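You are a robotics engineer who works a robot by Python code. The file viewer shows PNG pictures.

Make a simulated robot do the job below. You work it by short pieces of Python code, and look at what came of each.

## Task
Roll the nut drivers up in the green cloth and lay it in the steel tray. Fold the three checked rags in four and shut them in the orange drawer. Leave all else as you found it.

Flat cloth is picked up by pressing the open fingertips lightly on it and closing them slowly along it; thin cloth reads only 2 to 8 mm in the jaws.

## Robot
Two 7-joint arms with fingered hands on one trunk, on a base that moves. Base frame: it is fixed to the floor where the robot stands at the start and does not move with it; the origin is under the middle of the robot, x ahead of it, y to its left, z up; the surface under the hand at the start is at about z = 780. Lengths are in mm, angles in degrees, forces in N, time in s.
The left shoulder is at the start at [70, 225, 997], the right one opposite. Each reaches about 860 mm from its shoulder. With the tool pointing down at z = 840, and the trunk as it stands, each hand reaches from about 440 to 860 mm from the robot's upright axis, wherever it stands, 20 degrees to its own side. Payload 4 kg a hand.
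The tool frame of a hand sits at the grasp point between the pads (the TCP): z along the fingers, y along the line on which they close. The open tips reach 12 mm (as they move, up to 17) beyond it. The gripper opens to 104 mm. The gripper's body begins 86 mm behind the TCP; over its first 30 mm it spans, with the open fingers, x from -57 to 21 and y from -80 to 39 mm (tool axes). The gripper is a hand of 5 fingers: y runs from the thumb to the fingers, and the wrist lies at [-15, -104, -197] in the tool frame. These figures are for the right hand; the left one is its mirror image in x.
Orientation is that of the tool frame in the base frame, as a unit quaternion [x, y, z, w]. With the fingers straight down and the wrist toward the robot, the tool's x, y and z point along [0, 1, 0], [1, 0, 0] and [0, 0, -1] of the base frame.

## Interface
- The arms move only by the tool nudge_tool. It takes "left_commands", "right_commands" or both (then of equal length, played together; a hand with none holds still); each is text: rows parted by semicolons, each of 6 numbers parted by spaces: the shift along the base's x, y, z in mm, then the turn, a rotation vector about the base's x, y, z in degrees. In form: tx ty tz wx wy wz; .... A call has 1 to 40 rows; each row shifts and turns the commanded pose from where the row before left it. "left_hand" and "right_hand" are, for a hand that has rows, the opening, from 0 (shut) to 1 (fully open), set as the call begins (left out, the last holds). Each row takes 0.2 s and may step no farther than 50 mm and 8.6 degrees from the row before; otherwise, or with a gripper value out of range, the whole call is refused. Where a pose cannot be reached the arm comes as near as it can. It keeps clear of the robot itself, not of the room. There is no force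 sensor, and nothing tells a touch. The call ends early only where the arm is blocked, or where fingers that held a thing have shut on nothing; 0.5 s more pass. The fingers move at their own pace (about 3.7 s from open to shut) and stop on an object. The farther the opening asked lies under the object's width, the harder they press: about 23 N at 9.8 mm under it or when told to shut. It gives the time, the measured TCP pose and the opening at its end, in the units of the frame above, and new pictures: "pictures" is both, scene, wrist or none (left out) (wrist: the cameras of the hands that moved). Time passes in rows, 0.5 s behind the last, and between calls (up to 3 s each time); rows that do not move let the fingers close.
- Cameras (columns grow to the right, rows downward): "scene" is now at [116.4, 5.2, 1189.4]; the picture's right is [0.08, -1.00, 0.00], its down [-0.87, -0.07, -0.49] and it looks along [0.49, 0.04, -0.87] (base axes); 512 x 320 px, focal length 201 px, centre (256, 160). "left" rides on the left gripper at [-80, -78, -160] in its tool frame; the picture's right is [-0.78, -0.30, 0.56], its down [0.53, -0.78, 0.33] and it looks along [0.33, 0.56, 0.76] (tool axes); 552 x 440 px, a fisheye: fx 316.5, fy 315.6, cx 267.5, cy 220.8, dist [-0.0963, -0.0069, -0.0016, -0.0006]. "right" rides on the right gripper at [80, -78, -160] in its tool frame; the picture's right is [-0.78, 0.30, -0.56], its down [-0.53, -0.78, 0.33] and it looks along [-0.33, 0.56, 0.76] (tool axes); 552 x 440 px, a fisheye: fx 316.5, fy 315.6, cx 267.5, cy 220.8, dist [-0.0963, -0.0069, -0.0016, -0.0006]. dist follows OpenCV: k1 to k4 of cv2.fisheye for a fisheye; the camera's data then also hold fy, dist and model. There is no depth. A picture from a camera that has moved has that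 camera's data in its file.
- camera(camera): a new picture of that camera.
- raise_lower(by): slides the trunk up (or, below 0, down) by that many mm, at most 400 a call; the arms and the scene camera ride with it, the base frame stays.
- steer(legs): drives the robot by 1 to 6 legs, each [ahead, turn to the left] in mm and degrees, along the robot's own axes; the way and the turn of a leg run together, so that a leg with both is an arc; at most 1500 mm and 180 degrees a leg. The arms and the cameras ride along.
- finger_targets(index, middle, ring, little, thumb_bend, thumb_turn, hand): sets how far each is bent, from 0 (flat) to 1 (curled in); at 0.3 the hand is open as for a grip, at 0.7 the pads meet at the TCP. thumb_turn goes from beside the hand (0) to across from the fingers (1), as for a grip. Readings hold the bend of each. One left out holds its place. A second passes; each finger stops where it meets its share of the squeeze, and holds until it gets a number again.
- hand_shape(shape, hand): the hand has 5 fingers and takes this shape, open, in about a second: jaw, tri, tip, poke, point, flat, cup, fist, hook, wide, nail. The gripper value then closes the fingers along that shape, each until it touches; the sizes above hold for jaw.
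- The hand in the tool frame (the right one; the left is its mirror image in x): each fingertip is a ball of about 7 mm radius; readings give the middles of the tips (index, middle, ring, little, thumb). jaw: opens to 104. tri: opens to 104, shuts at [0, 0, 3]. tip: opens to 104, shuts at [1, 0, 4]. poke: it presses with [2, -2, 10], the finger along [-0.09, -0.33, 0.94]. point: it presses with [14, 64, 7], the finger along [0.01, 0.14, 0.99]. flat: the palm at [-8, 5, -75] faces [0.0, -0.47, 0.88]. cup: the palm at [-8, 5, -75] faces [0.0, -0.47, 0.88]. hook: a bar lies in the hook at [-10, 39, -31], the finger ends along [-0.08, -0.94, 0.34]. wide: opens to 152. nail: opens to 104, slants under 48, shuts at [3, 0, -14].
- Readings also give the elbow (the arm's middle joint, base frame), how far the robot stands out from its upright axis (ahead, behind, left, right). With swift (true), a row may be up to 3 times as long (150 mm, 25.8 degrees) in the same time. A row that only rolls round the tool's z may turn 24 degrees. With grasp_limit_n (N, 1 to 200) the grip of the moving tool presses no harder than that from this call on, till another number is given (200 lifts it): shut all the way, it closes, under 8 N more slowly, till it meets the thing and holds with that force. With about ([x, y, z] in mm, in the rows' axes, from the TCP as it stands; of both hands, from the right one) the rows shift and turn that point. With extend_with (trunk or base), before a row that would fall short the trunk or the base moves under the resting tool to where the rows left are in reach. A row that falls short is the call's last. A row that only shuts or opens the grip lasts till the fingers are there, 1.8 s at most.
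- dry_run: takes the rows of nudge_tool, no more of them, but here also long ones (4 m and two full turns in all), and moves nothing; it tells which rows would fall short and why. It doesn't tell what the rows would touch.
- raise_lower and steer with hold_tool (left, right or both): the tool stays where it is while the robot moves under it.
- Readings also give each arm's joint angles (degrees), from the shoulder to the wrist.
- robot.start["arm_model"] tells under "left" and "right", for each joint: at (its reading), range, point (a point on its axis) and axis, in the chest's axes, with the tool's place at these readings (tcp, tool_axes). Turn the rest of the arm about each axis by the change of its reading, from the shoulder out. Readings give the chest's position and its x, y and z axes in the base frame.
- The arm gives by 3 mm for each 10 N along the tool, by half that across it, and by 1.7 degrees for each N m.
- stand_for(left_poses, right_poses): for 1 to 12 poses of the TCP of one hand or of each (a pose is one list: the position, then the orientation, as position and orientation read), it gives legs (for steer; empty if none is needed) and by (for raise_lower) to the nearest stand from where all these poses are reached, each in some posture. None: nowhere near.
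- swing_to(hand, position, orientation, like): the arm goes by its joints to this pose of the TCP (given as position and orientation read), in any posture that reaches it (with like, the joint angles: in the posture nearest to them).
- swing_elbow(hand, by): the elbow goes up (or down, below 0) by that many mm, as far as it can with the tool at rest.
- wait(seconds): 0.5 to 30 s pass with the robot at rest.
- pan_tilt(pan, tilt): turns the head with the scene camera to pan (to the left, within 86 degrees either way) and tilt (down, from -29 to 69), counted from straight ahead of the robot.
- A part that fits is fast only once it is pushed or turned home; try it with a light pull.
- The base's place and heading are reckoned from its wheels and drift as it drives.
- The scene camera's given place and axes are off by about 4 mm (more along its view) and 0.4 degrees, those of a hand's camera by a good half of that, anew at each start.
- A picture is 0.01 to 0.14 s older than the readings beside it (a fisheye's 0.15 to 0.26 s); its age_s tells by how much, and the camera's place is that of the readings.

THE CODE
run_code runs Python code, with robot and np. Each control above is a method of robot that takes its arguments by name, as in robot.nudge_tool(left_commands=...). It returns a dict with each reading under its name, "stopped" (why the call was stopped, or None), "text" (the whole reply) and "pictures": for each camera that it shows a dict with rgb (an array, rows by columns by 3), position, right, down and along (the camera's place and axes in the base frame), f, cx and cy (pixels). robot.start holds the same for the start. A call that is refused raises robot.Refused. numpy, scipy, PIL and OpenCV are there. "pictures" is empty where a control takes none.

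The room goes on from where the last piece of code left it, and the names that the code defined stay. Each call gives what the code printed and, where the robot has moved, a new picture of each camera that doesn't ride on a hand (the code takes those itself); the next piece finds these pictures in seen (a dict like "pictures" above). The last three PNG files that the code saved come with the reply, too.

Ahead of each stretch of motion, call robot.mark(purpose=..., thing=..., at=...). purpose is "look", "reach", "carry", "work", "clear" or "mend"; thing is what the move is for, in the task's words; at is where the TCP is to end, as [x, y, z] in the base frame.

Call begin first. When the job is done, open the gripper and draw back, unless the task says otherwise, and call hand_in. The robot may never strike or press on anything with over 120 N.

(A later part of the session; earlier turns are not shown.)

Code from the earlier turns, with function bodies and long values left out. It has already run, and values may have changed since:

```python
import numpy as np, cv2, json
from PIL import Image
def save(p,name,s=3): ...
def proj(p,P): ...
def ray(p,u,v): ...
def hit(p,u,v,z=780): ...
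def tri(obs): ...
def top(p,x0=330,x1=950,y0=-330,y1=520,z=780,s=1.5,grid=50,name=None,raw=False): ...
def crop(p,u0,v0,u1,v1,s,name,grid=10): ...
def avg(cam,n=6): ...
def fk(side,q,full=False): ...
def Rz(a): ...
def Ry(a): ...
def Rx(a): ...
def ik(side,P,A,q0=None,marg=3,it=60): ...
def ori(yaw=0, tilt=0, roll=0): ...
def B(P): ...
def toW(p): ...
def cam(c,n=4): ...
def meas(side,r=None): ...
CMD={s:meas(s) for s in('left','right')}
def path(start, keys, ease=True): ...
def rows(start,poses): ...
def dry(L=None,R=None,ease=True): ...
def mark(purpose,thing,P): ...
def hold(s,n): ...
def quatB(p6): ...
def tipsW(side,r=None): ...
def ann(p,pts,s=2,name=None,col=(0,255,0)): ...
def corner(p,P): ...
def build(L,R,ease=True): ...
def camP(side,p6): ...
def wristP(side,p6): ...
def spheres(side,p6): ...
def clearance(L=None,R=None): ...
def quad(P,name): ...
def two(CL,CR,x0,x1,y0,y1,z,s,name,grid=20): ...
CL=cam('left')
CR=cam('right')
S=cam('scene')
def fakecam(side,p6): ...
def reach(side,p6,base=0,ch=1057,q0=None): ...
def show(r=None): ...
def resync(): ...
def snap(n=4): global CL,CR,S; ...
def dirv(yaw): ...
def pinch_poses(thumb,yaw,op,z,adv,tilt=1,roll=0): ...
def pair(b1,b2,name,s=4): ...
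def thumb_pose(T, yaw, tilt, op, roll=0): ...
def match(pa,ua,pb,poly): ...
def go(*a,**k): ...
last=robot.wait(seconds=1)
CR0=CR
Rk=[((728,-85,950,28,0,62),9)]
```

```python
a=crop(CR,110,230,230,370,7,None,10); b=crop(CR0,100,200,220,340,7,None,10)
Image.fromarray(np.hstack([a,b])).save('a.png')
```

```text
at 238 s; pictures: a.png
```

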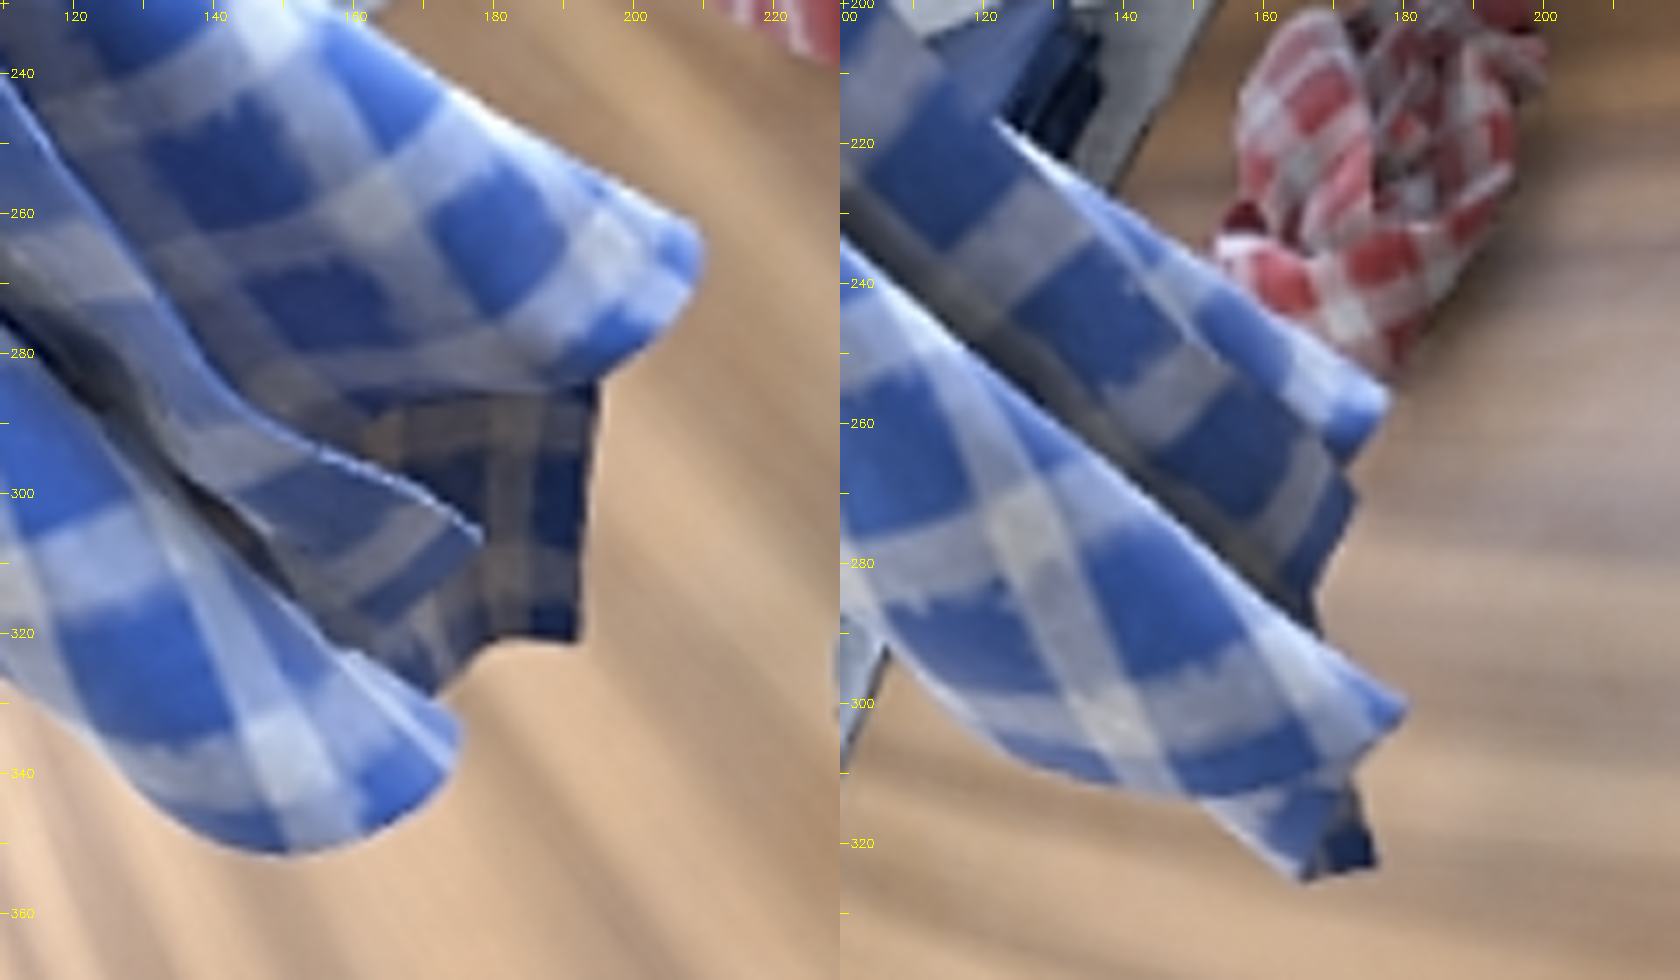

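```python
for n,a,b in [('corner',(178,307),(173,270)),('s1',(172,301),(169,264)),('s2',(150,291),(152,251)),('s3',(127,265),(132,228)),('s1in',(157,316),(159,278)),('s2in',(141,298),(142,261)),('far',(209,263),(178,256)),('near',(175,335),(180,301)),('nearX',(152,335),(141,303))]:
    print(n,tri([(CR,*a),(CR0,*b)]))
# near lobe silhouette and far lobe
print(match(CR,(165,324),CR0,[(140,268),(180,300)]))
print(match(CR,(195,284),CR0,[(178,256),(171,266)]))
```

```text
corner (array([6.653e+02, 8.000e-01, 9.110e+02]), array([0.7, 0.7]))
s1 (array([ 6.666e+02, -2.000e-01,  9.206e+02]), array([0.1, 0.1]))
s2 (array([662.4,  -4.2, 948.4]), array([0.3, 0.3]))
s3 (array([666.5,  -1.7, 978.6]), array([0.1, 0.1]))
s1in (array([647.1,  -1.4, 924.4]), array([1.4, 1.4]))
s2in (array([651. ,   2.6, 947.5]), array([2., 2.]))
far (array([716.7,  60.1, 867.1]), array([1.9, 1.9]))
near (array([640.8,  -1.7, 890.6]), array([0.5, 0.5]))
nearX (array([622.6,  14.8, 910.8]), array([10., 10.]))
(array([643.9,   2. , 907.1]), np.float64(0.4), array([167.5862069 , 290.06896552]))
(array([690.8,  18.7, 898.8]), np.float64(0.0), array([177.27586207, 257.03448276]))
at 238 s; pictures: none, as the robot has not moved
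```

```python
for yaw in (35,45,55):
    for roll in (45,55,62):
        print(yaw,roll,reach('right',(655,5,932,yaw,0,roll)))
for yaw in (-100,-110,-120):
    print(yaw,reach('left',(665,25,1170,yaw,10,-5)))
print(last['right_joint angles'],last['left_joint angles'])
print([ (j['range']) for j in robot.start['arm_model']['right']['joints']] if 'joints' in robot.start['arm_model']['right'] else robot.start['arm_model']['right'])
```

```text
35 45 (np.float64(0.0), [81.0, 20.0, -69.0, 54.0, 116.0, -62.0, 5.0], [384.0, -321.0, 1017.0])
35 55 (np.float64(0.0), [78.0, 19.0, -65.0, 49.0, 122.0, -64.0, 2.0], [383.0, -315.0, 999.0])
35 62 (np.float64(0.0), [76.0, 18.0, -63.0, 46.0, 127.0, -66.0, -0.0], [382.0, -309.0, 987.0])
45 45 (np.float64(0.2), [83.0, 12.0, -67.0, 37.0, 120.0, -75.0, -10.0], [395.0, -276.0, 1027.0])
45 55 (np.float64(0.1), [82.0, 8.0, -64.0, 26.0, 126.0, -80.0, -14.0], [397.0, -253.0, 1022.0])
45 62 (np.float64(0.3), [84.0, 1.0, -62.0, 8.0, 130.0, -87.0, -19.0], [399.0, -214.0, 1032.0])
55 45 (np.float64(47.7), [88.0, -0.0, -67.0, 11.0, 122.0, -89.0, -28.0], [400.0, -206.0, 1055.0])
55 55 (np.float64(123.0), [86.0, 0.0, -65.0, 14.0, 128.0, -93.0, -26.0], [400.0, -208.0, 1043.0])
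55 62 (np.float64(43.2), [86.0, -4.0, -75.0, 5.0, 143.0, -99.0, -26.0], [397.0, -183.0, 1041.0])
-100 (np.float64(223.6), [115.0, -6.0, -67.0, 22.0, 120.0, -106.0, -77.0], [362.0, 173.0, 1202.0])
-110 (np.float64(131.3), [114.0, -6.0, -102.0, 5.0, 161.0, -112.0, -78.0], [370.0, 171.0, 1186.0])
-120 (np.float64(122.5), [112.0, -19.0, -101.0, 5.0, 159.0, -112.0, -88.0], [355.0, 101.0, 1168.0])
[74.2, 31.6, -60.8, 56.8, 127.4, -64.2, 4.8] [110.6, 4.0, -57.1, 24.7, 114.1, -103.5, -50.9]
{'at': [82.66, 39.04, -61.57, 100.96, -122.88, 93.29, -127.63], 'range': [[-66.0, 170.0], [-23.0, 147.0], [-147.0, 147.0], [2.0, 144.0], [-164.0, 164.0], [-115.0, 115.0], [-172.0, 172.0]], 'point': [[69.8, -155.1, 0.1], [69.8, -225.1, 0.1], [146.1, -287.4, -9.8], [336.3, -419.3, -24.6], [398.6, -350.6, 15.9], [494.0, -184.0, 103.0], [527.1, -184.0, 59.1]], 'axis': [[0.0, -1.0, -0.0001], [-0.1275, 0.0001, -0.9918], [0.7704, -0.6298, -0.0991], [-0.1852, -0.3699, 0.9104], [0.4525, 0.7903, 0.4132], [-0.632, 0.611, -0.4767], [0.6022, 0.0, -0.7984]], 'slides': [False, False, False, False, False, False, False], 'tcp': [598.5, -169.0, -94.2], 'tool_axes': [[0.0005, 1.0, 0.0004], [1.0, -0.0005, 0.0005], [0.0005, 0.0004, -1.0]]}
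at 238 s; pictures: none, as the robot has not moved
```

```python
CR1=CR
pre=np.array([684,-21,936,44,0,52.])
print(reach('right',pre),clearance(R=[(pre,6)]))
mark('reach','blue checked rag, second corner',[657,7,932])
go(R=[(pre,6)],rh=28)
snap(4)
pts=[(665.3,.8,911),(666.6,-.2,920.6),(662.4,-4.2,948.4),(666.5,-1.7,978.6),(640.8,-1.7,890.6),(643.9,2,907)]
im=ann(CR,pts,s=4)
Image.fromarray(im[130*4:400*4,90*4:380*4].astype(np.uint8)).save('a.png')
print(tipsW('right'))
```

```text
(np.float64(74.9), [87.0, 4.0, -65.0, 11.0, 125.0, -84.0, -21.0], [400.0, -230.0, 1046.0]) [177, 163, 147, 132, 121, 114]
t 239.8 stopped None chest z 1055.6
  left [665.8, 25.1, 1169.3, -91.8, 10.0, -5.0] err [0.8, 0.1, -0.7, 0.2, -0.0, -0.0] w 0.0 q [111, 4, -57, 24, 114, -104, -51] elb [446, 232, 1183]
  right [683.7, -21.0, 935.9, 44.0, 0.0, 52.0] err [-0.3, -0.0, -0.1, -0.0, 0.0, -0.0] w 28.1 q [78, 24, -66, 58, 124, -71, -1] elb [445, -344, 999]
[[693.67262257  -1.53192827 938.20073109]
 [702.44631011  -9.18370633 924.67473022]
 [711.53183785 -18.0240995  913.51092109]
 [726.38653081 -30.54461446 909.5847522 ]
 [666.3612852  -35.44259411 933.81922527]]
at 240 s; pictures: scene, a.png
```

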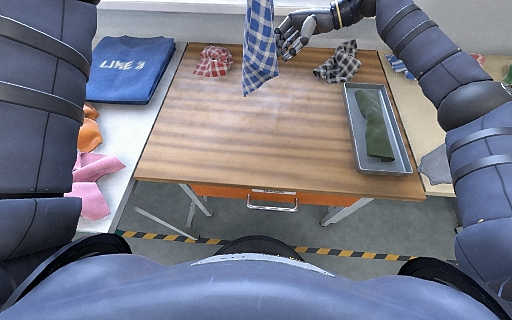

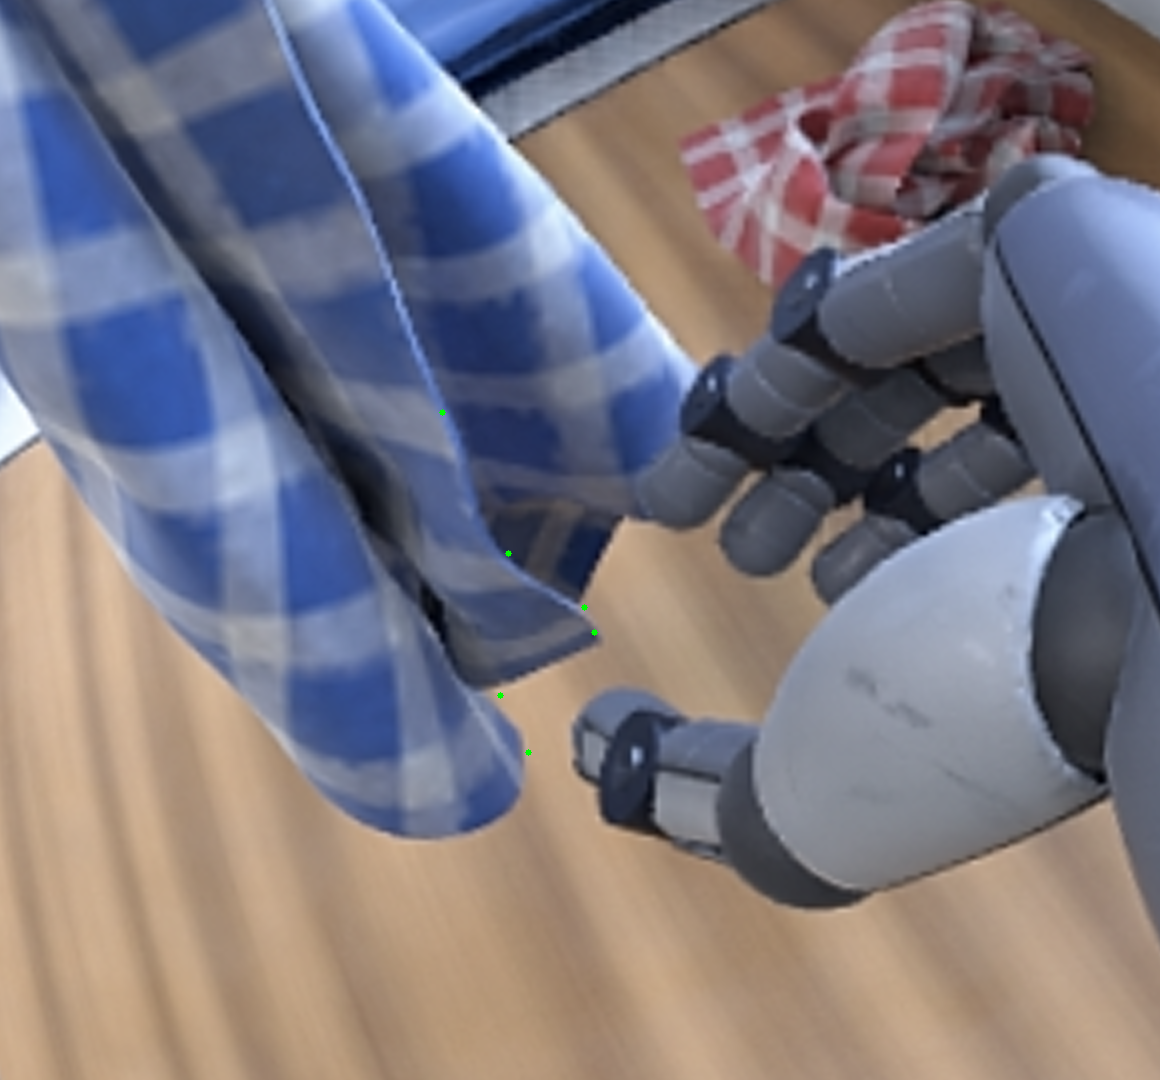

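```python
print(tri([(CR,240,290),(CR1,178,307),(CR0,173,270)]))
print(match(CR,(211,301.5),CR0,[(173,270),(166,285),(168,291)]))
print(match(CR,(225,297),CR0,[(173,270),(166,285),(168,291)]))
print(match(CR0,(166,285),CR,[(240,290),(211,302),(202,294)]))
print(match(CR1,(163,319),CR,[(240,290),(211,302),(202,294)]))
print(tri([(CR,221,321),(CR1,175,335),(CR0,180,301)]))
g=np.array([657,7,930,44,0,52.])
A=ori(*g[3:]); T=g[:3]+np.array(last['right_fingertips'])@A.T; print(T.round(1))
im=ann(CR,T,s=4)
Image.fromarray(im[130*4:400*4,90*4:380*4].astype(np.uint8)).save('a.png')
```

```text
(array([ 6.653e+02, -8.000e-01,  9.117e+02]), array([1.2, 0.3, 1.4]))
(array([644.4,  -2.5, 916.6]), np.float64(0.9), array([166., 285.]))
(array([654.3,  -3.9, 916.2]), np.float64(0.0), array([169.86206897, 276.72413793]))
(array([ 6.462e+02, -1.000e-01,  9.136e+02]), np.float64(0.1), array([215.        , 300.34482759]))
(array([648.2,  -2.2, 916. ]), np.float64(0.1), array([217.        , 299.51724138]))
(array([640.2,  -4.1, 892.4]), array([1.2, 1.5, 0.3]))
[[666.9  26.5 932.3]
 [675.7  18.9 918.8]
 [684.8  10.  907.6]
 [699.7  -2.5 903.7]
 [639.6  -7.4 927.9]]
at 240 s; pictures: a.png
```

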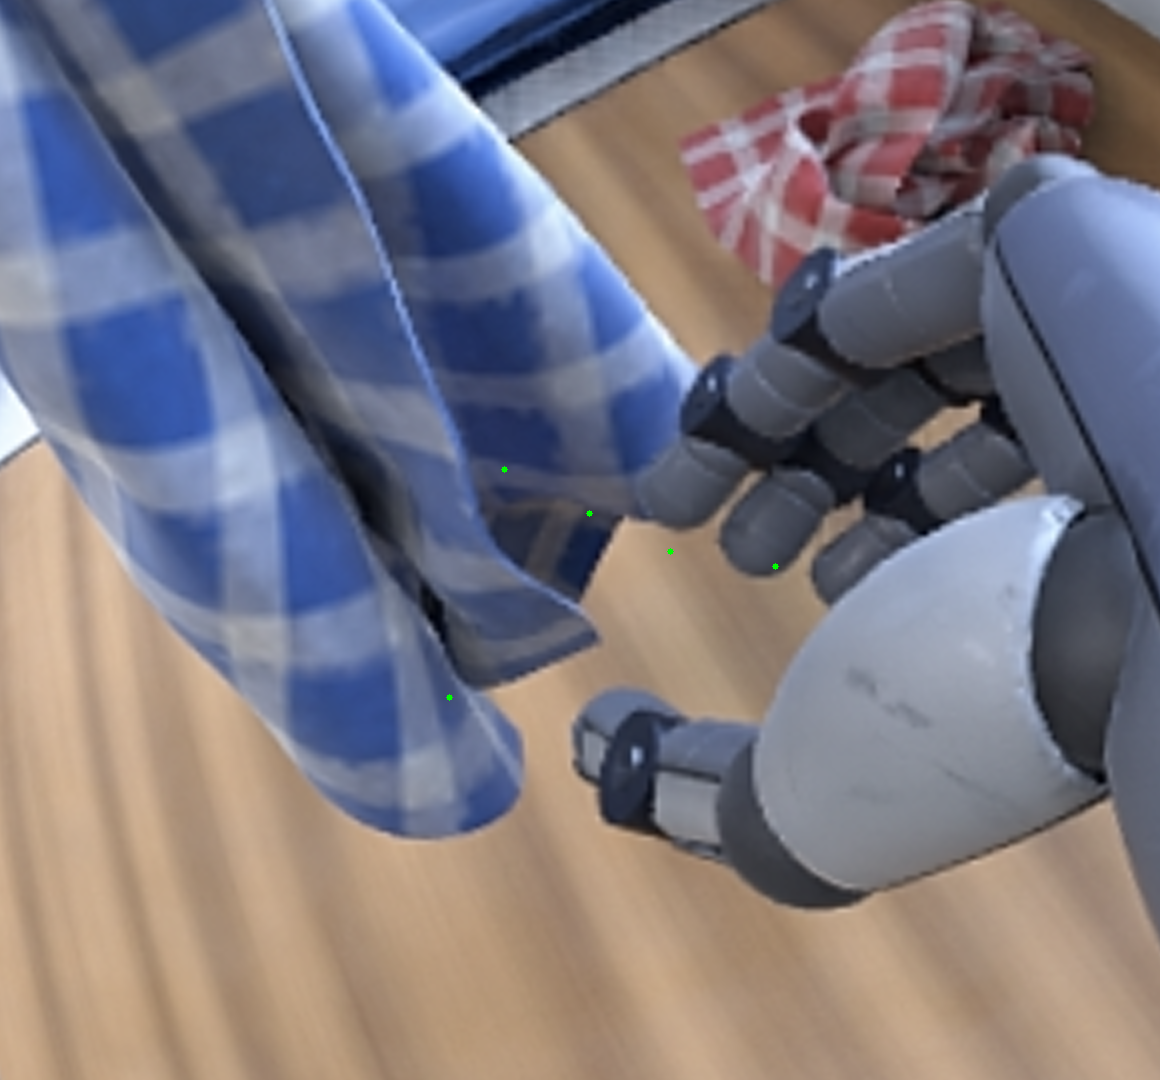

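```python
_reach=reach
def reach(side,p6,base=70,ch=1057,q0=None): return _reach(side,p6,base,ch,q0)
for yaw in (50,60,70):
    for roll in (45,55):
        print(yaw,roll,reach('right',(652,0,930,yaw,0,roll)))
for yaw in (-100,-110,-120):
    print(yaw,reach('left',(665,25,1170,yaw,10,-5)))
```

```text
50 45 (np.float64(0.0), [79.0, 24.0, -68.0, 65.0, 120.0, -70.0, -1.0], [444.0, -344.0, 1005.0])
50 55 (np.float64(0.0), [76.0, 23.0, -65.0, 59.0, 126.0, -73.0, -3.0], [444.0, -335.0, 989.0])
60 45 (np.float64(0.1), [81.0, 18.0, -67.0, 52.0, 123.0, -81.0, -13.0], [457.0, -307.0, 1013.0])
60 55 (np.float64(0.0), [79.0, 14.0, -65.0, 43.0, 129.0, -86.0, -13.0], [460.0, -290.0, 1003.0])
70 45 (np.float64(0.0), [84.0, 9.0, -68.0, 35.0, 124.0, -93.0, -25.0], [468.0, -258.0, 1028.0])
70 55 (np.float64(0.2), [85.0, -0.0, -67.0, 14.0, 129.0, -103.0, -29.0], [469.0, -206.0, 1037.0])
-100 (np.float64(51.5), [113.0, -1.0, -57.0, 12.0, 115.0, -110.0, -63.0], [438.0, 201.0, 1198.0])
-110 (np.float64(29.7), [120.0, 12.0, -102.0, 39.0, 161.0, -97.0, -68.0], [425.0, 274.0, 1217.0])
-120 (np.float64(38.5), [117.0, -0.0, -103.0, 14.0, 161.0, -112.0, -80.0], [435.0, 203.0, 1205.0])
at 240 s; pictures: none, as the robot has not moved
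```

```python
CR2=CR
a=dirv(152); c=dirv(62)
g=np.array([657.5,6,932,62,0,50.]); p=g.copy(); p[:2]-=a*22
print(reach('right',g),clearance(R=[(p,3),(g,3)]))
go(R=[(p,3),(g,3)],rh=22)
snap(4)
im=ann(CR,[],s=5)
Image.fromarray(im[170*5:380*5,130*5:360*5].astype(np.uint8)).save('a.png')
print(tipsW('right').round(1))
```

```text
(np.float64(0.0), [81.0, 12.0, -66.0, 41.0, 126.0, -87.0, -16.0], [464.0, -277.0, 1015.0]) [110, 103, 98, 94, 91, 90]
t 241.5 stopped None chest z 1055.6
  left [666.0, 24.8, 1169.2, -91.8, 10.0, -5.0] err [1.0, -0.2, -0.8, 0.2, -0.0, -0.0] w 0.0 q [111, 4, -57, 25, 114, -104, -51] elb [446, 232, 1183]
  right [657.0, 6.1, 931.6, 62.1, -0.0, 50.1] err [-0.5, 0.1, -0.4, 0.1, -0.0, 0.1] w 20.4 q [80, 13, -65, 42, 125, -87, -15] elb [465, -280, 1010]
[[659.8  25.3 934.2]
 [669.   21.4 919.6]
 [681.   14.3 910. ]
 [699.3   7.5 906.1]
 [646.8  -9.8 928.8]]
at 242 s; pictures: scene, a.png
```

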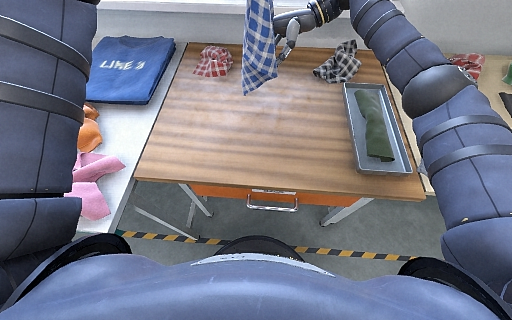

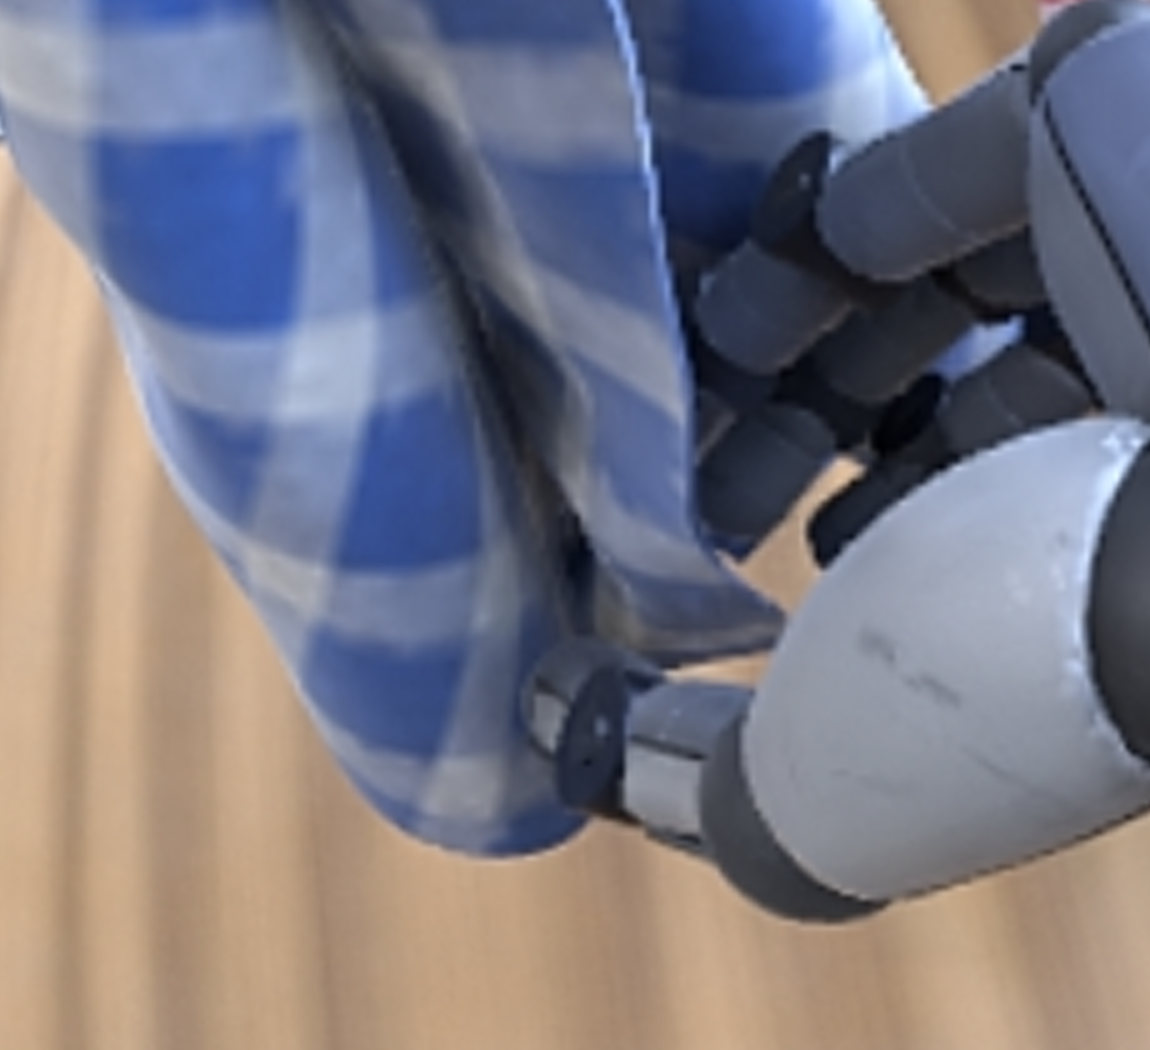

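```python
g2=g.copy(); g2[:2]-=c*4
go(R=[(g2,4),(g2,2)],rh=0,grasp_limit_n=12)
snap(4)
im=ann(CR,[],s=5)
Image.fromarray(im[170*5:380*5,130*5:360*5].astype(np.uint8)).save('a.png')
print(tipsW('right').round(1))
```

```text
t 244.7 stopped None chest z 1055.6
  left [665.9, 25.0, 1169.2, -91.8, 10.0, -5.0] err [0.9, 0.0, -0.8, 0.2, -0.0, -0.0] w 0.0 q [111, 4, -57, 25, 114, -104, -51] elb [446, 232, 1183]
  right [655.9, 3.1, 932.0, 62.1, -0.0, 50.1] err [0.3, 0.6, -0.0, 0.1, -0.0, 0.1] w 0.0 q [80, 14, -64, 43, 125, -87, -15] elb [464, -283, 1009]
[[651.9   8.9 933.7]
 [659.8   3.  920.8]
 [672.3  -5.5 911.3]
 [688.4 -12.3 907.5]
 [649.9  -2.2 927.8]]
at 245 s; pictures: scene, a.png
```

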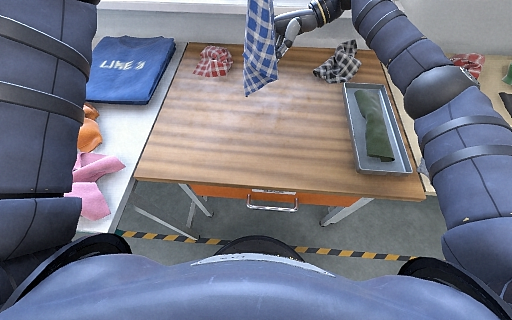

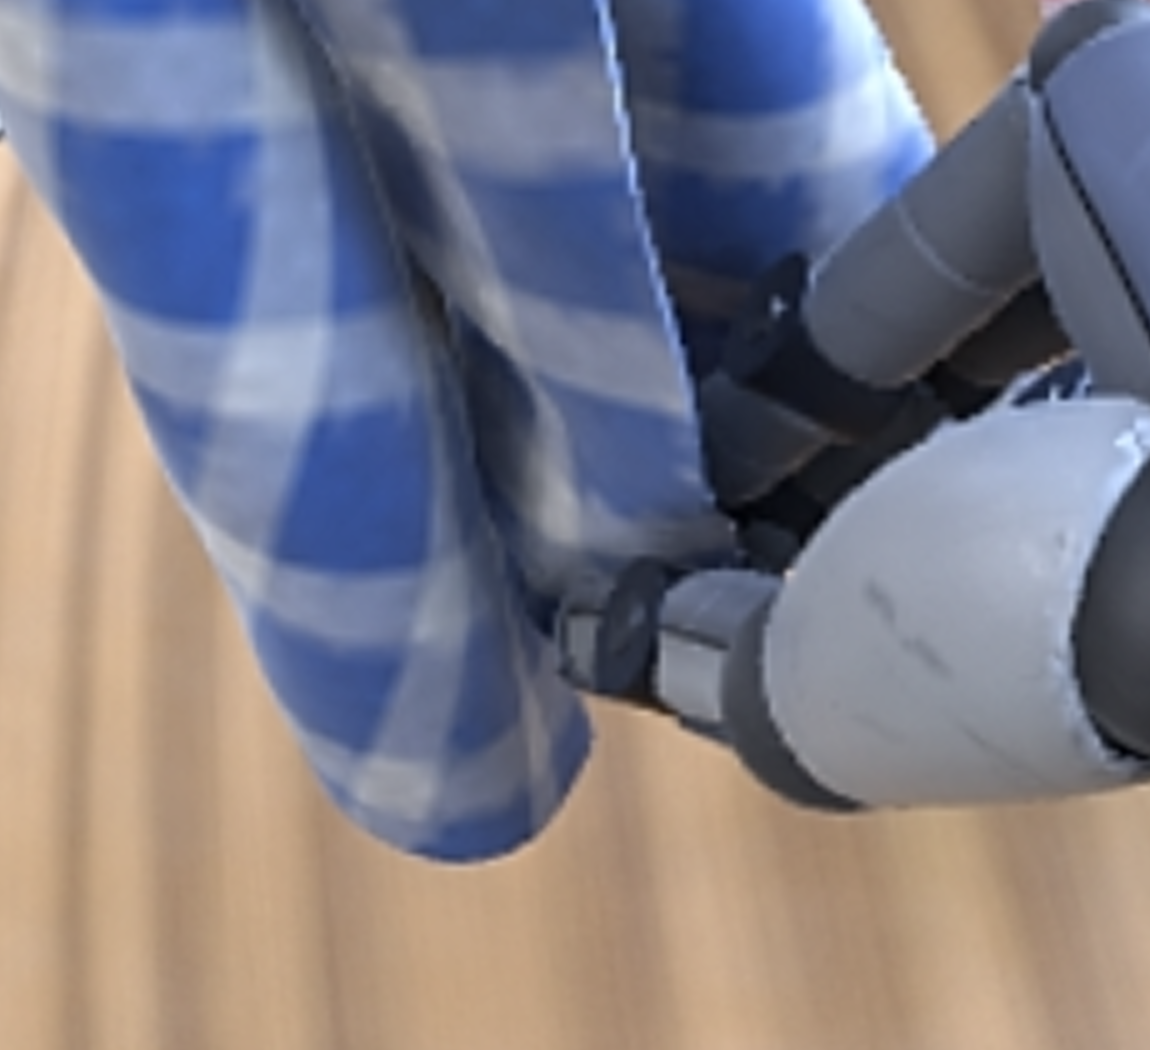

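```python
th=25; e_=dirv(th); n_=dirv(th+90)
M=np.array([690,45.]); half=114
Lf=np.r_[M+half*n_,1062,-100,25,0]; Rf=np.r_[M-half*n_,1062,th+5,0,40]
L0=CMD['left'].copy(); R0p=CMD['right'].copy()
def spread_keys(L0,R0p,Lf,Rf,N=4,rmid=215,rows=3):
    d0=L0[:3]-R0p[:3]; d1=Lf[:3]-Rf[:3]; m0=(L0[:3]+R0p[:3])/2; m1=(Lf[:3]+Rf[:3])/2
    KL=[];KR=[]
    for i in range(1,N+1):
        t=i/N; d=d0*(1-t)+d1*t; r=np.linalg.norm(d0)*(1-t)+np.linalg.norm(d1)*t; r=r-(r-rmid)*np.sin(np.pi*t)
        d=d/np.linalg.norm(d)*r; m=m0*(1-t)+m1*t
        KL.append((np.r_[m+d/2,L0[3:]*(1-t)+Lf[3:]*t],rows)); KR.append((np.r_[m-d/2,R0p[3:]*(1-t)+Rf[3:]*t],rows))
    return KL,KR
KL,KR=spread_keys(L0,R0p,Lf,Rf)
for (a_,_),(b_,_) in zip(KL,KR): print(a_.round(),b_.round(),reach('left',a_),reach('right',b_))
print(clearance(KL,KR)); dry(KL,KR)
```

```text
[ 658.   61. 1157.  -94.   14.   -4.] [678. -18. 951.  54.   0.  48.] (np.float64(0.0), [104.0, 14.0, -54.0, 39.0, 117.0, -102.0, -49.0], [451.0, 288.0, 1150.0]) (np.float64(0.0), [82.0, 18.0, -64.0, 47.0, 123.0, -82.0, -10.0], [458.0, -308.0, 1021.0])
[ 648.  101. 1131.  -96.   18.   -2.] [703. -43. 982.  46.   0.  45.] (np.float64(0.2), [98.0, 23.0, -51.0, 51.0, 120.0, -100.0, -50.0], [446.0, 338.0, 1110.0]) (np.float64(0.0), [85.0, 21.0, -65.0, 48.0, 121.0, -79.0, -5.0], [454.0, -327.0, 1040.0])
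[ 6.410e+02  1.330e+02  1.095e+03 -9.800e+01  2.100e+01 -1.000e+00] [ 724.  -58. 1024.   38.    0.   42.] (np.float64(0.0), [90.0, 29.0, -48.0, 58.0, 122.0, -99.0, -53.0], [435.0, 374.0, 1071.0]) (np.float64(0.1), [90.0, 23.0, -66.0, 49.0, 118.0, -76.0, 2.0], [451.0, -336.0, 1067.0])
[ 642.  148. 1062. -100.   25.    0.] [ 738.  -58. 1062.   30.    0.   40.] (np.float64(0.0), [84.0, 32.0, -46.0, 60.0, 125.0, -98.0, -58.0], [426.0, 389.0, 1043.0]) (np.float64(0.0), [95.0, 24.0, -68.0, 51.0, 114.0, -73.0, 11.0], [448.0, -340.0, 1093.0])
[98, 108, 120, 134, 151, 166, 168, 169, 171, 172, 175, 178]
{'left': array([17.1,  1.6]), 'right': array([17.6,  3.2])}
every row is in reach
left fingertips at the last pose, as now bent (base frame): [[581.0, 295.0, 1059.0], [600.0, 294.0, 1059.0], [615.0, 302.0, 1060.0], [629.0, 305.0, 1073.0], [590.0, 302.0, 1057.0]]
right fingertips at the last pose, as now bent (base frame): [[728.0, 129.0, 1062.0], [736.0, 119.0, 1052.0], [745.0, 107.0, 1044.0], [759.0, 94.0, 1044.0], [723.0, 118.0, 1058.0]]
at 245 s; pictures: scene
```

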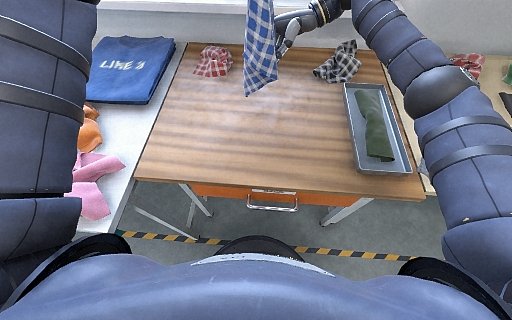

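```python
for k,dz in zip(range(4),(12,25,18,0)):
    KL[k][0][2]+=dz; KR[k][0][2]+=dz
mark('work','blue checked rag: spread it',Rf[:3])
go(KL,KR)
snap(4)
Image.fromarray(cv2.resize(S['rgb'].astype(np.uint8),None,fx=2.2,fy=2.2,interpolation=cv2.INTER_CUBIC)).save('a.png')
pair((0,0,552,440),(0,0,552,440),'b.png',s=1.6)
```

```text
t 247.7 stopped None chest z 1055.8
  left [642.9, 148.0, 1060.8, -100.0, 24.8, -0.2] err [1.1, -0.4, -1.2, 0.0, -0.2, -0.2] w 0.0 q [84, 32, -46, 60, 124, -98, -58] elb [429, 388, 1042]
  right [738.5, -57.7, 1061.5, 30.1, 0.2, 40.0] err [0.3, 0.7, -0.5, 0.1, 0.2, -0.0] w 0.0 q [96, 24, -69, 52, 115, -72, 12] elb [448, -343, 1094]
at 250 s; pictures: scene, a.png, b.png
```

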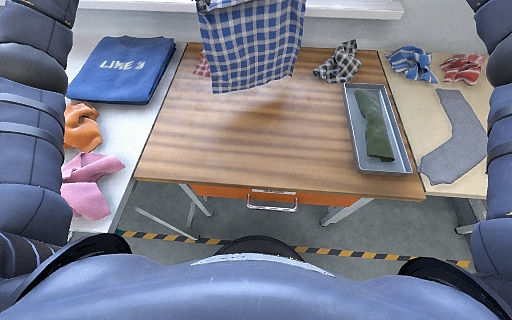

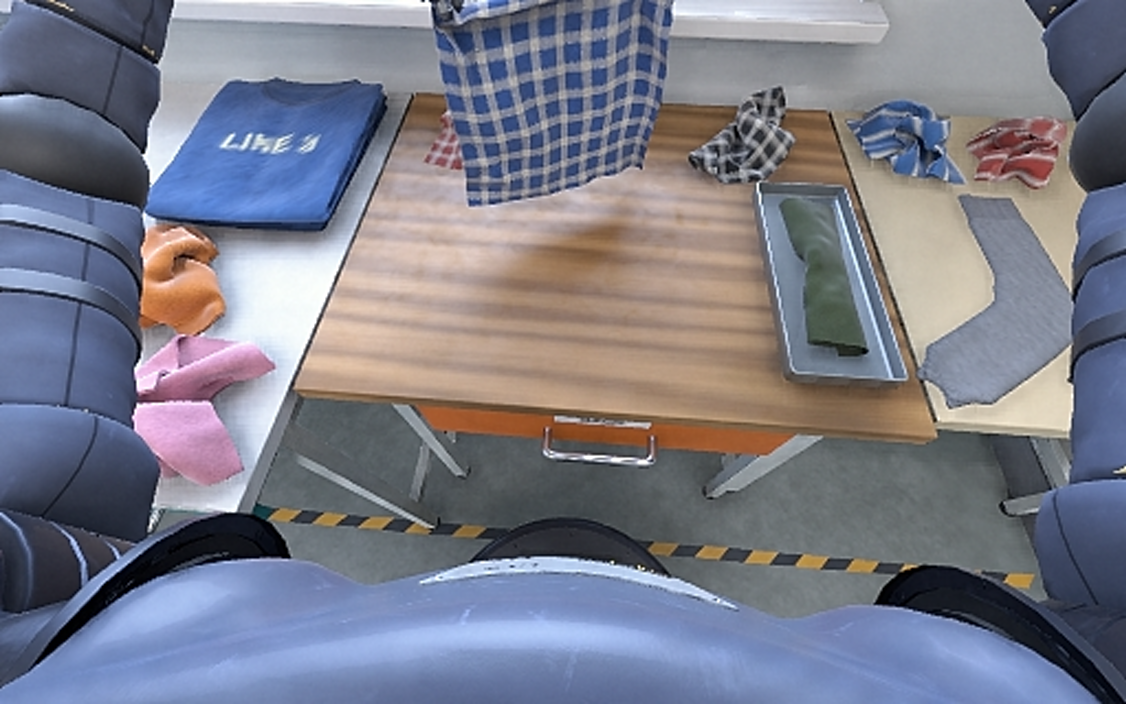

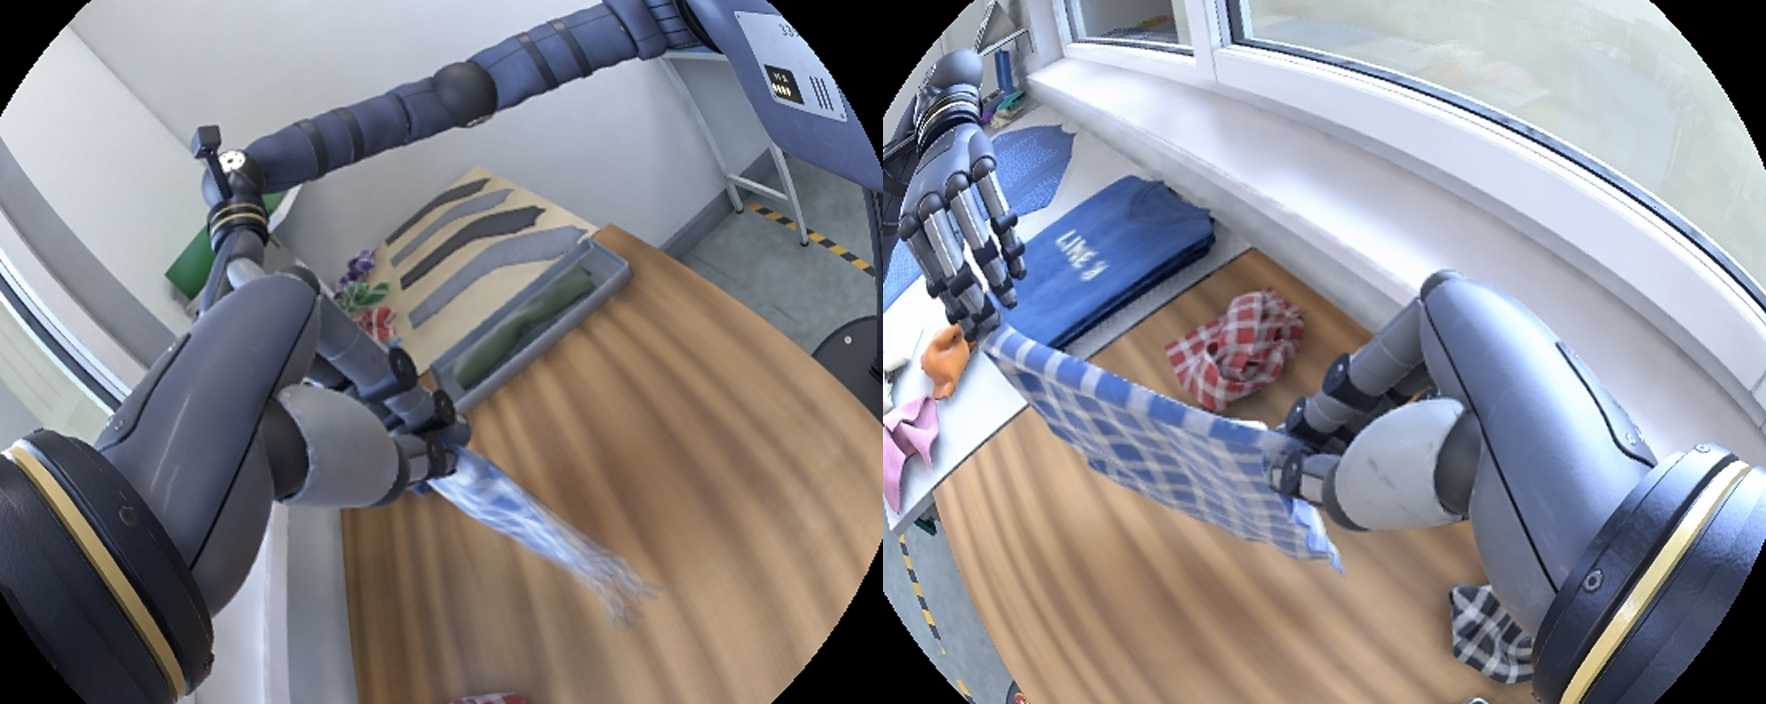

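```python
def hitplane(p,u,v,P0,nrm):
    d=ray(p,u,v); t=((np.array(P0)-p['position'])@nrm)/(d@nrm); return p['position']+t*d
snap(2)
crop(S,180,0,330,110,7,'a.png',10)
E3=np.r_[e_,0]
for uv in [(212.7,93.6),(291.8,76)]:
    P=hitplane(S,*uv,np.r_[M,1000],E3); print(P.round(),((P[:2]-M)@n_).round())
```

```text
[632. 168. 831.] 136.0
[741. -64. 821.] -120.0
at 250 s; pictures: a.png
```

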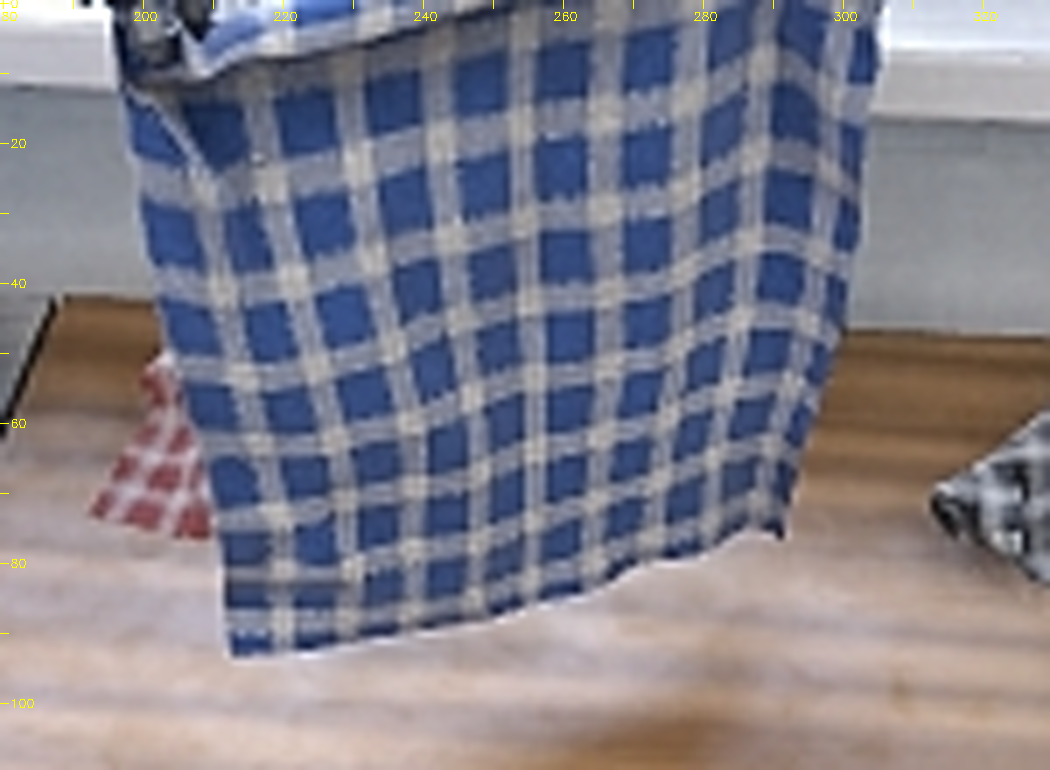

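```python
def both(e,z,half=115,lo=(-100,25,0),ro=(30,0,40),dn=0):
    m=M+e*e_+dn*n_
    return np.r_[m+half*n_,z,lo],np.r_[m-half*n_,z,ro]
keys=[(-8,1030,2),(-40,1000,2),(-95,955,3),(-160,910,3),(-228,880,4)]
KL=[(both(e,z,117,lo=(-100+10*(-e/228),25-10*(-e/228),0))[0],n) for e,z,n in keys]; KR=[(both(e,z,117)[1],n) for e,z,n in keys]
for (a_,_),(b_,_) in zip(KL,KR): print(a_.round(),b_.round(),reach('left',a_),reach('right',b_))
print(clearance(KL,KR)); dry(KL,KR)
```

```text
[ 633.  148. 1030. -100.   25.    0.] [ 732.  -64. 1030.   30.    0.   40.] (np.float64(0.0), [79.0, 35.0, -46.0, 67.0, 124.0, -95.0, -59.0], [416.0, 402.0, 1020.0]) (np.float64(0.0), [92.0, 27.0, -70.0, 57.0, 114.0, -69.0, 11.0], [442.0, -358.0, 1075.0])
[ 604.  134. 1000.  -98.   23.    0.] [ 703.  -78. 1000.   30.    0.   40.] (np.float64(0.0), [73.0, 40.0, -46.0, 80.0, 123.0, -88.0, -54.0], [397.0, 424.0, 996.0]) (np.float64(0.0), [88.0, 35.0, -70.0, 69.0, 113.0, -65.0, 15.0], [422.0, -397.0, 1054.0])
[554. 111. 955. -96.  21.   0.] [ 653. -101.  955.   30.    0.   40.] (np.float64(0.0), [66.0, 46.0, -47.0, 98.0, 119.0, -77.0, -48.0], [365.0, 450.0, 971.0]) (np.float64(0.0), [82.0, 45.0, -70.0, 86.0, 112.0, -59.0, 18.0], [384.0, -447.0, 1029.0])
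[496.  83. 910. -93.  18.   0.] [ 594. -129.  910.   30.    0.   40.] (np.float64(0.0), [60.0, 51.0, -50.0, 115.0, 112.0, -67.0, -38.0], [337.0, 470.0, 957.0]) (np.float64(0.0), [75.0, 57.0, -71.0, 101.0, 111.0, -53.0, 18.0], [331.0, -491.0, 1012.0])
[434.  55. 880. -90.  15.   0.] [ 533. -157.  880.   30.    0.   40.] (np.float64(0.0), [58.0, 53.0, -56.0, 129.0, 99.0, -59.0, -23.0], [326.0, 478.0, 954.0]) (np.float64(0.0), [69.0, 69.0, -71.0, 113.0, 113.0, -47.0, 15.0], [271.0, -526.0, 1013.0])
[180, 184, 185, 183, 183, 183, 182, 182, 182, 181, 181, 180, 180, 180]
{'left': array([27.8,  1.4]), 'right': array([27.8,  0. ])}
every row is in reach
left fingertips at the last pose, as now bent (base frame): [[402.0, 154.0, 876.0], [421.0, 155.0, 876.0], [435.0, 166.0, 878.0], [449.0, 170.0, 891.0], [410.0, 162.0, 875.0]]
right fingertips at the last pose, as now bent (base frame): [[553.0, -17.0, 880.0], [561.0, -26.0, 870.0], [570.0, -39.0, 862.0], [583.0, -51.0, 862.0], [547.0, -27.0, 877.0]]
at 250 s; pictures: scene
```

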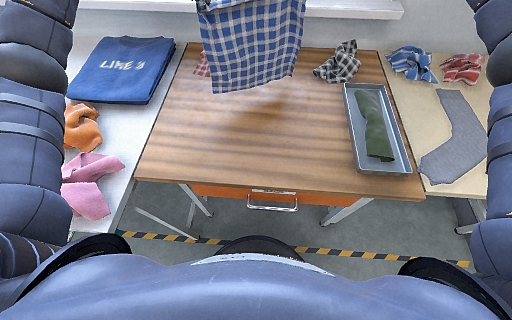

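```python
mark('work','blue checked rag: lay its lower half flat',KR[-1][0][:3])
go(KL,KR)
snap(4)
top(S,380,820,-250,330,s=1.8,name='a.png')
pair((0,0,552,440),(0,0,552,440),'b.png',s=1.6)
```

```text
t 253.3 stopped None chest z 1055.8
  left [433.7, 54.7, 879.0, -90.2, 15.1, 0.0] err [-0.2, 0.0, -1.0, -0.2, 0.1, 0.0] w 0.0 q [59, 53, -57, 130, 99, -58, -23] elb [328, 479, 956]
  right [532.1, -156.0, 879.0, 30.1, 0.2, 40.0] err [-0.7, 1.4, -1.0, 0.1, 0.2, -0.0] w 0.0 q [69, 69, -71, 114, 112, -47, 15] elb [271, -526, 1013]
at 253 s; pictures: scene, a.png, b.png
```

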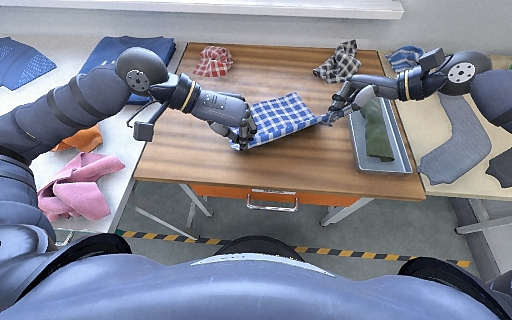

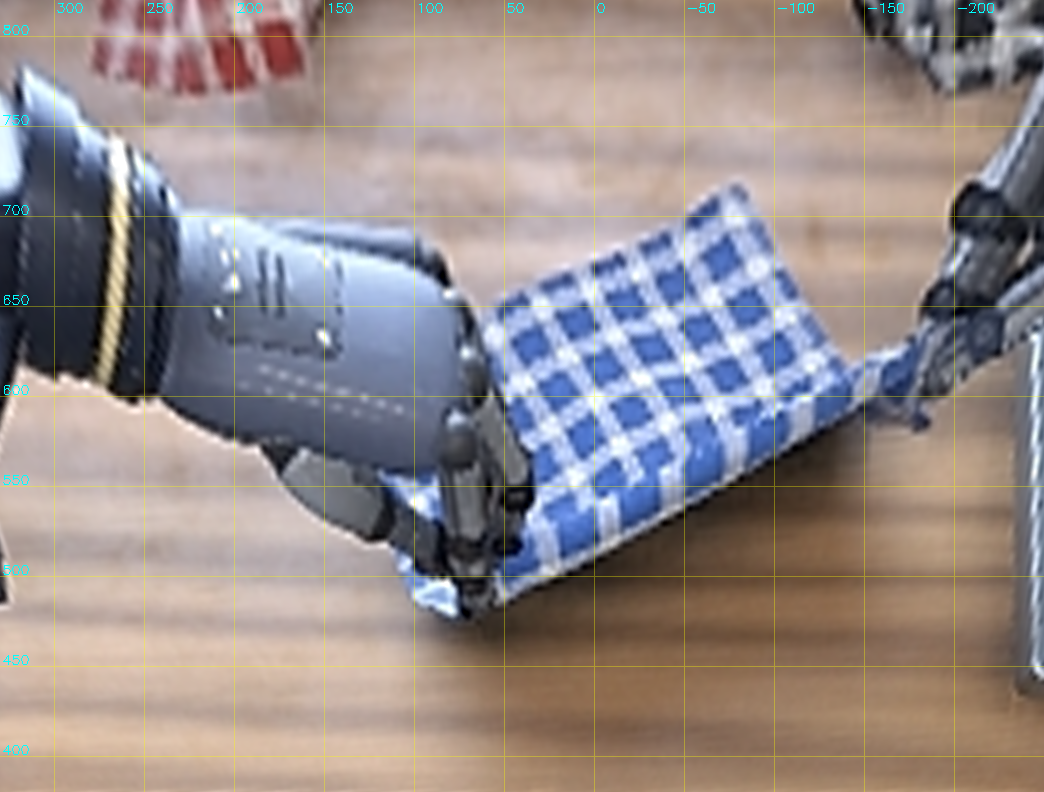

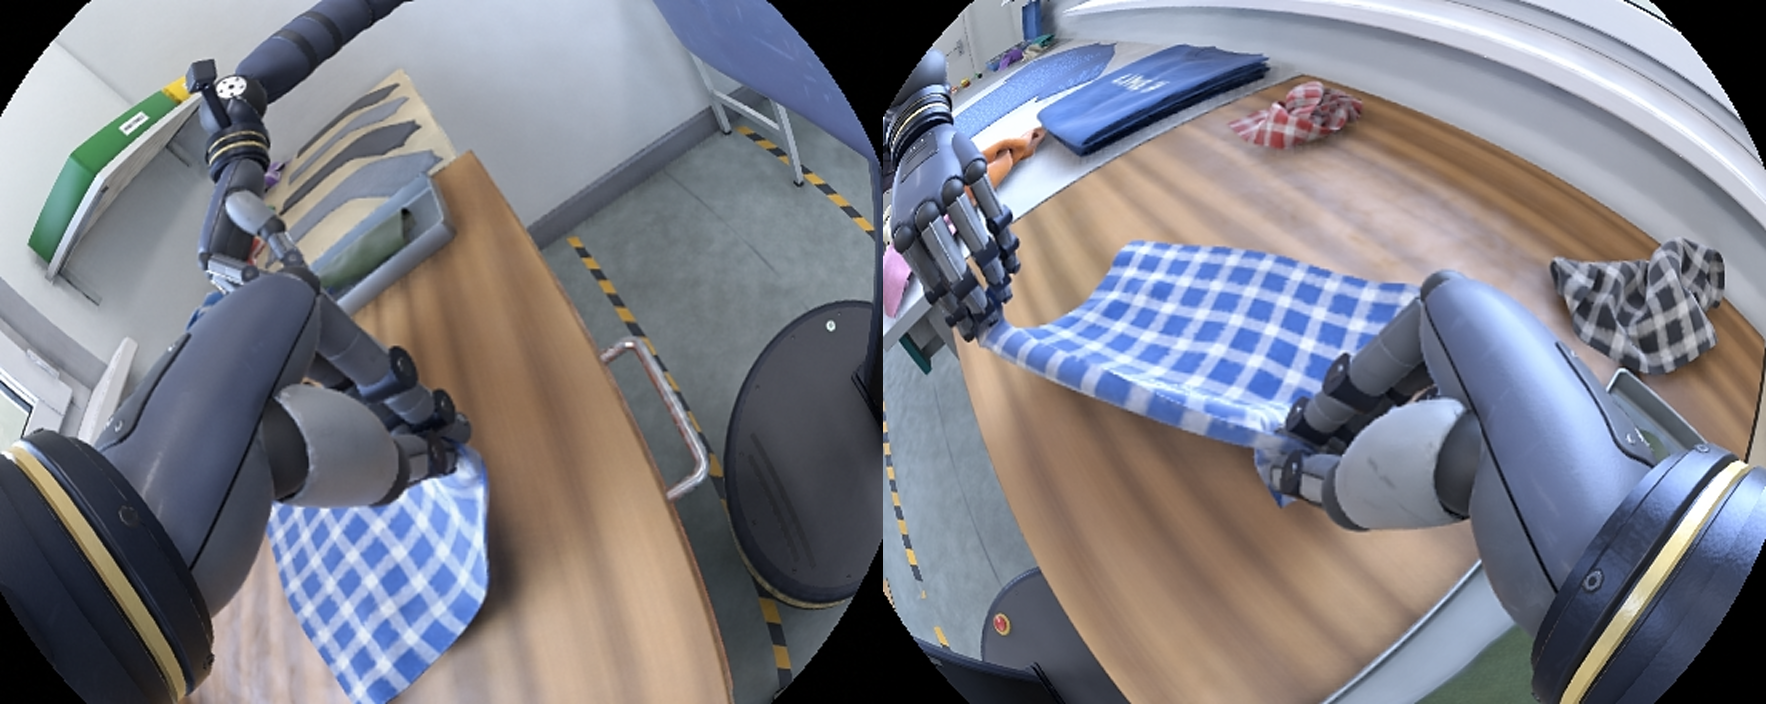

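```python
A_=hit(CR,153,150.6,782); print(A_.round(), ((A_[:2]-M)@e_).round(), ((A_[:2]-M)@n_).round())
B_=np.array([718,-80.]); print((B_-M)@e_,(B_-M)@n_, np.linalg.norm(A_[:2]-B_))
two(CR,CL,450,780,-180,260,782,1.8,'a.png')
pair((230,230,350,350),(200,220,320,340),'b.png',s=6)
```

```text
[577. 153. 782.] -57.0 145.0
-27.450664680561232 -125.12178470832083 272.0239941611938
at 253 s; pictures: a.png, b.png
```

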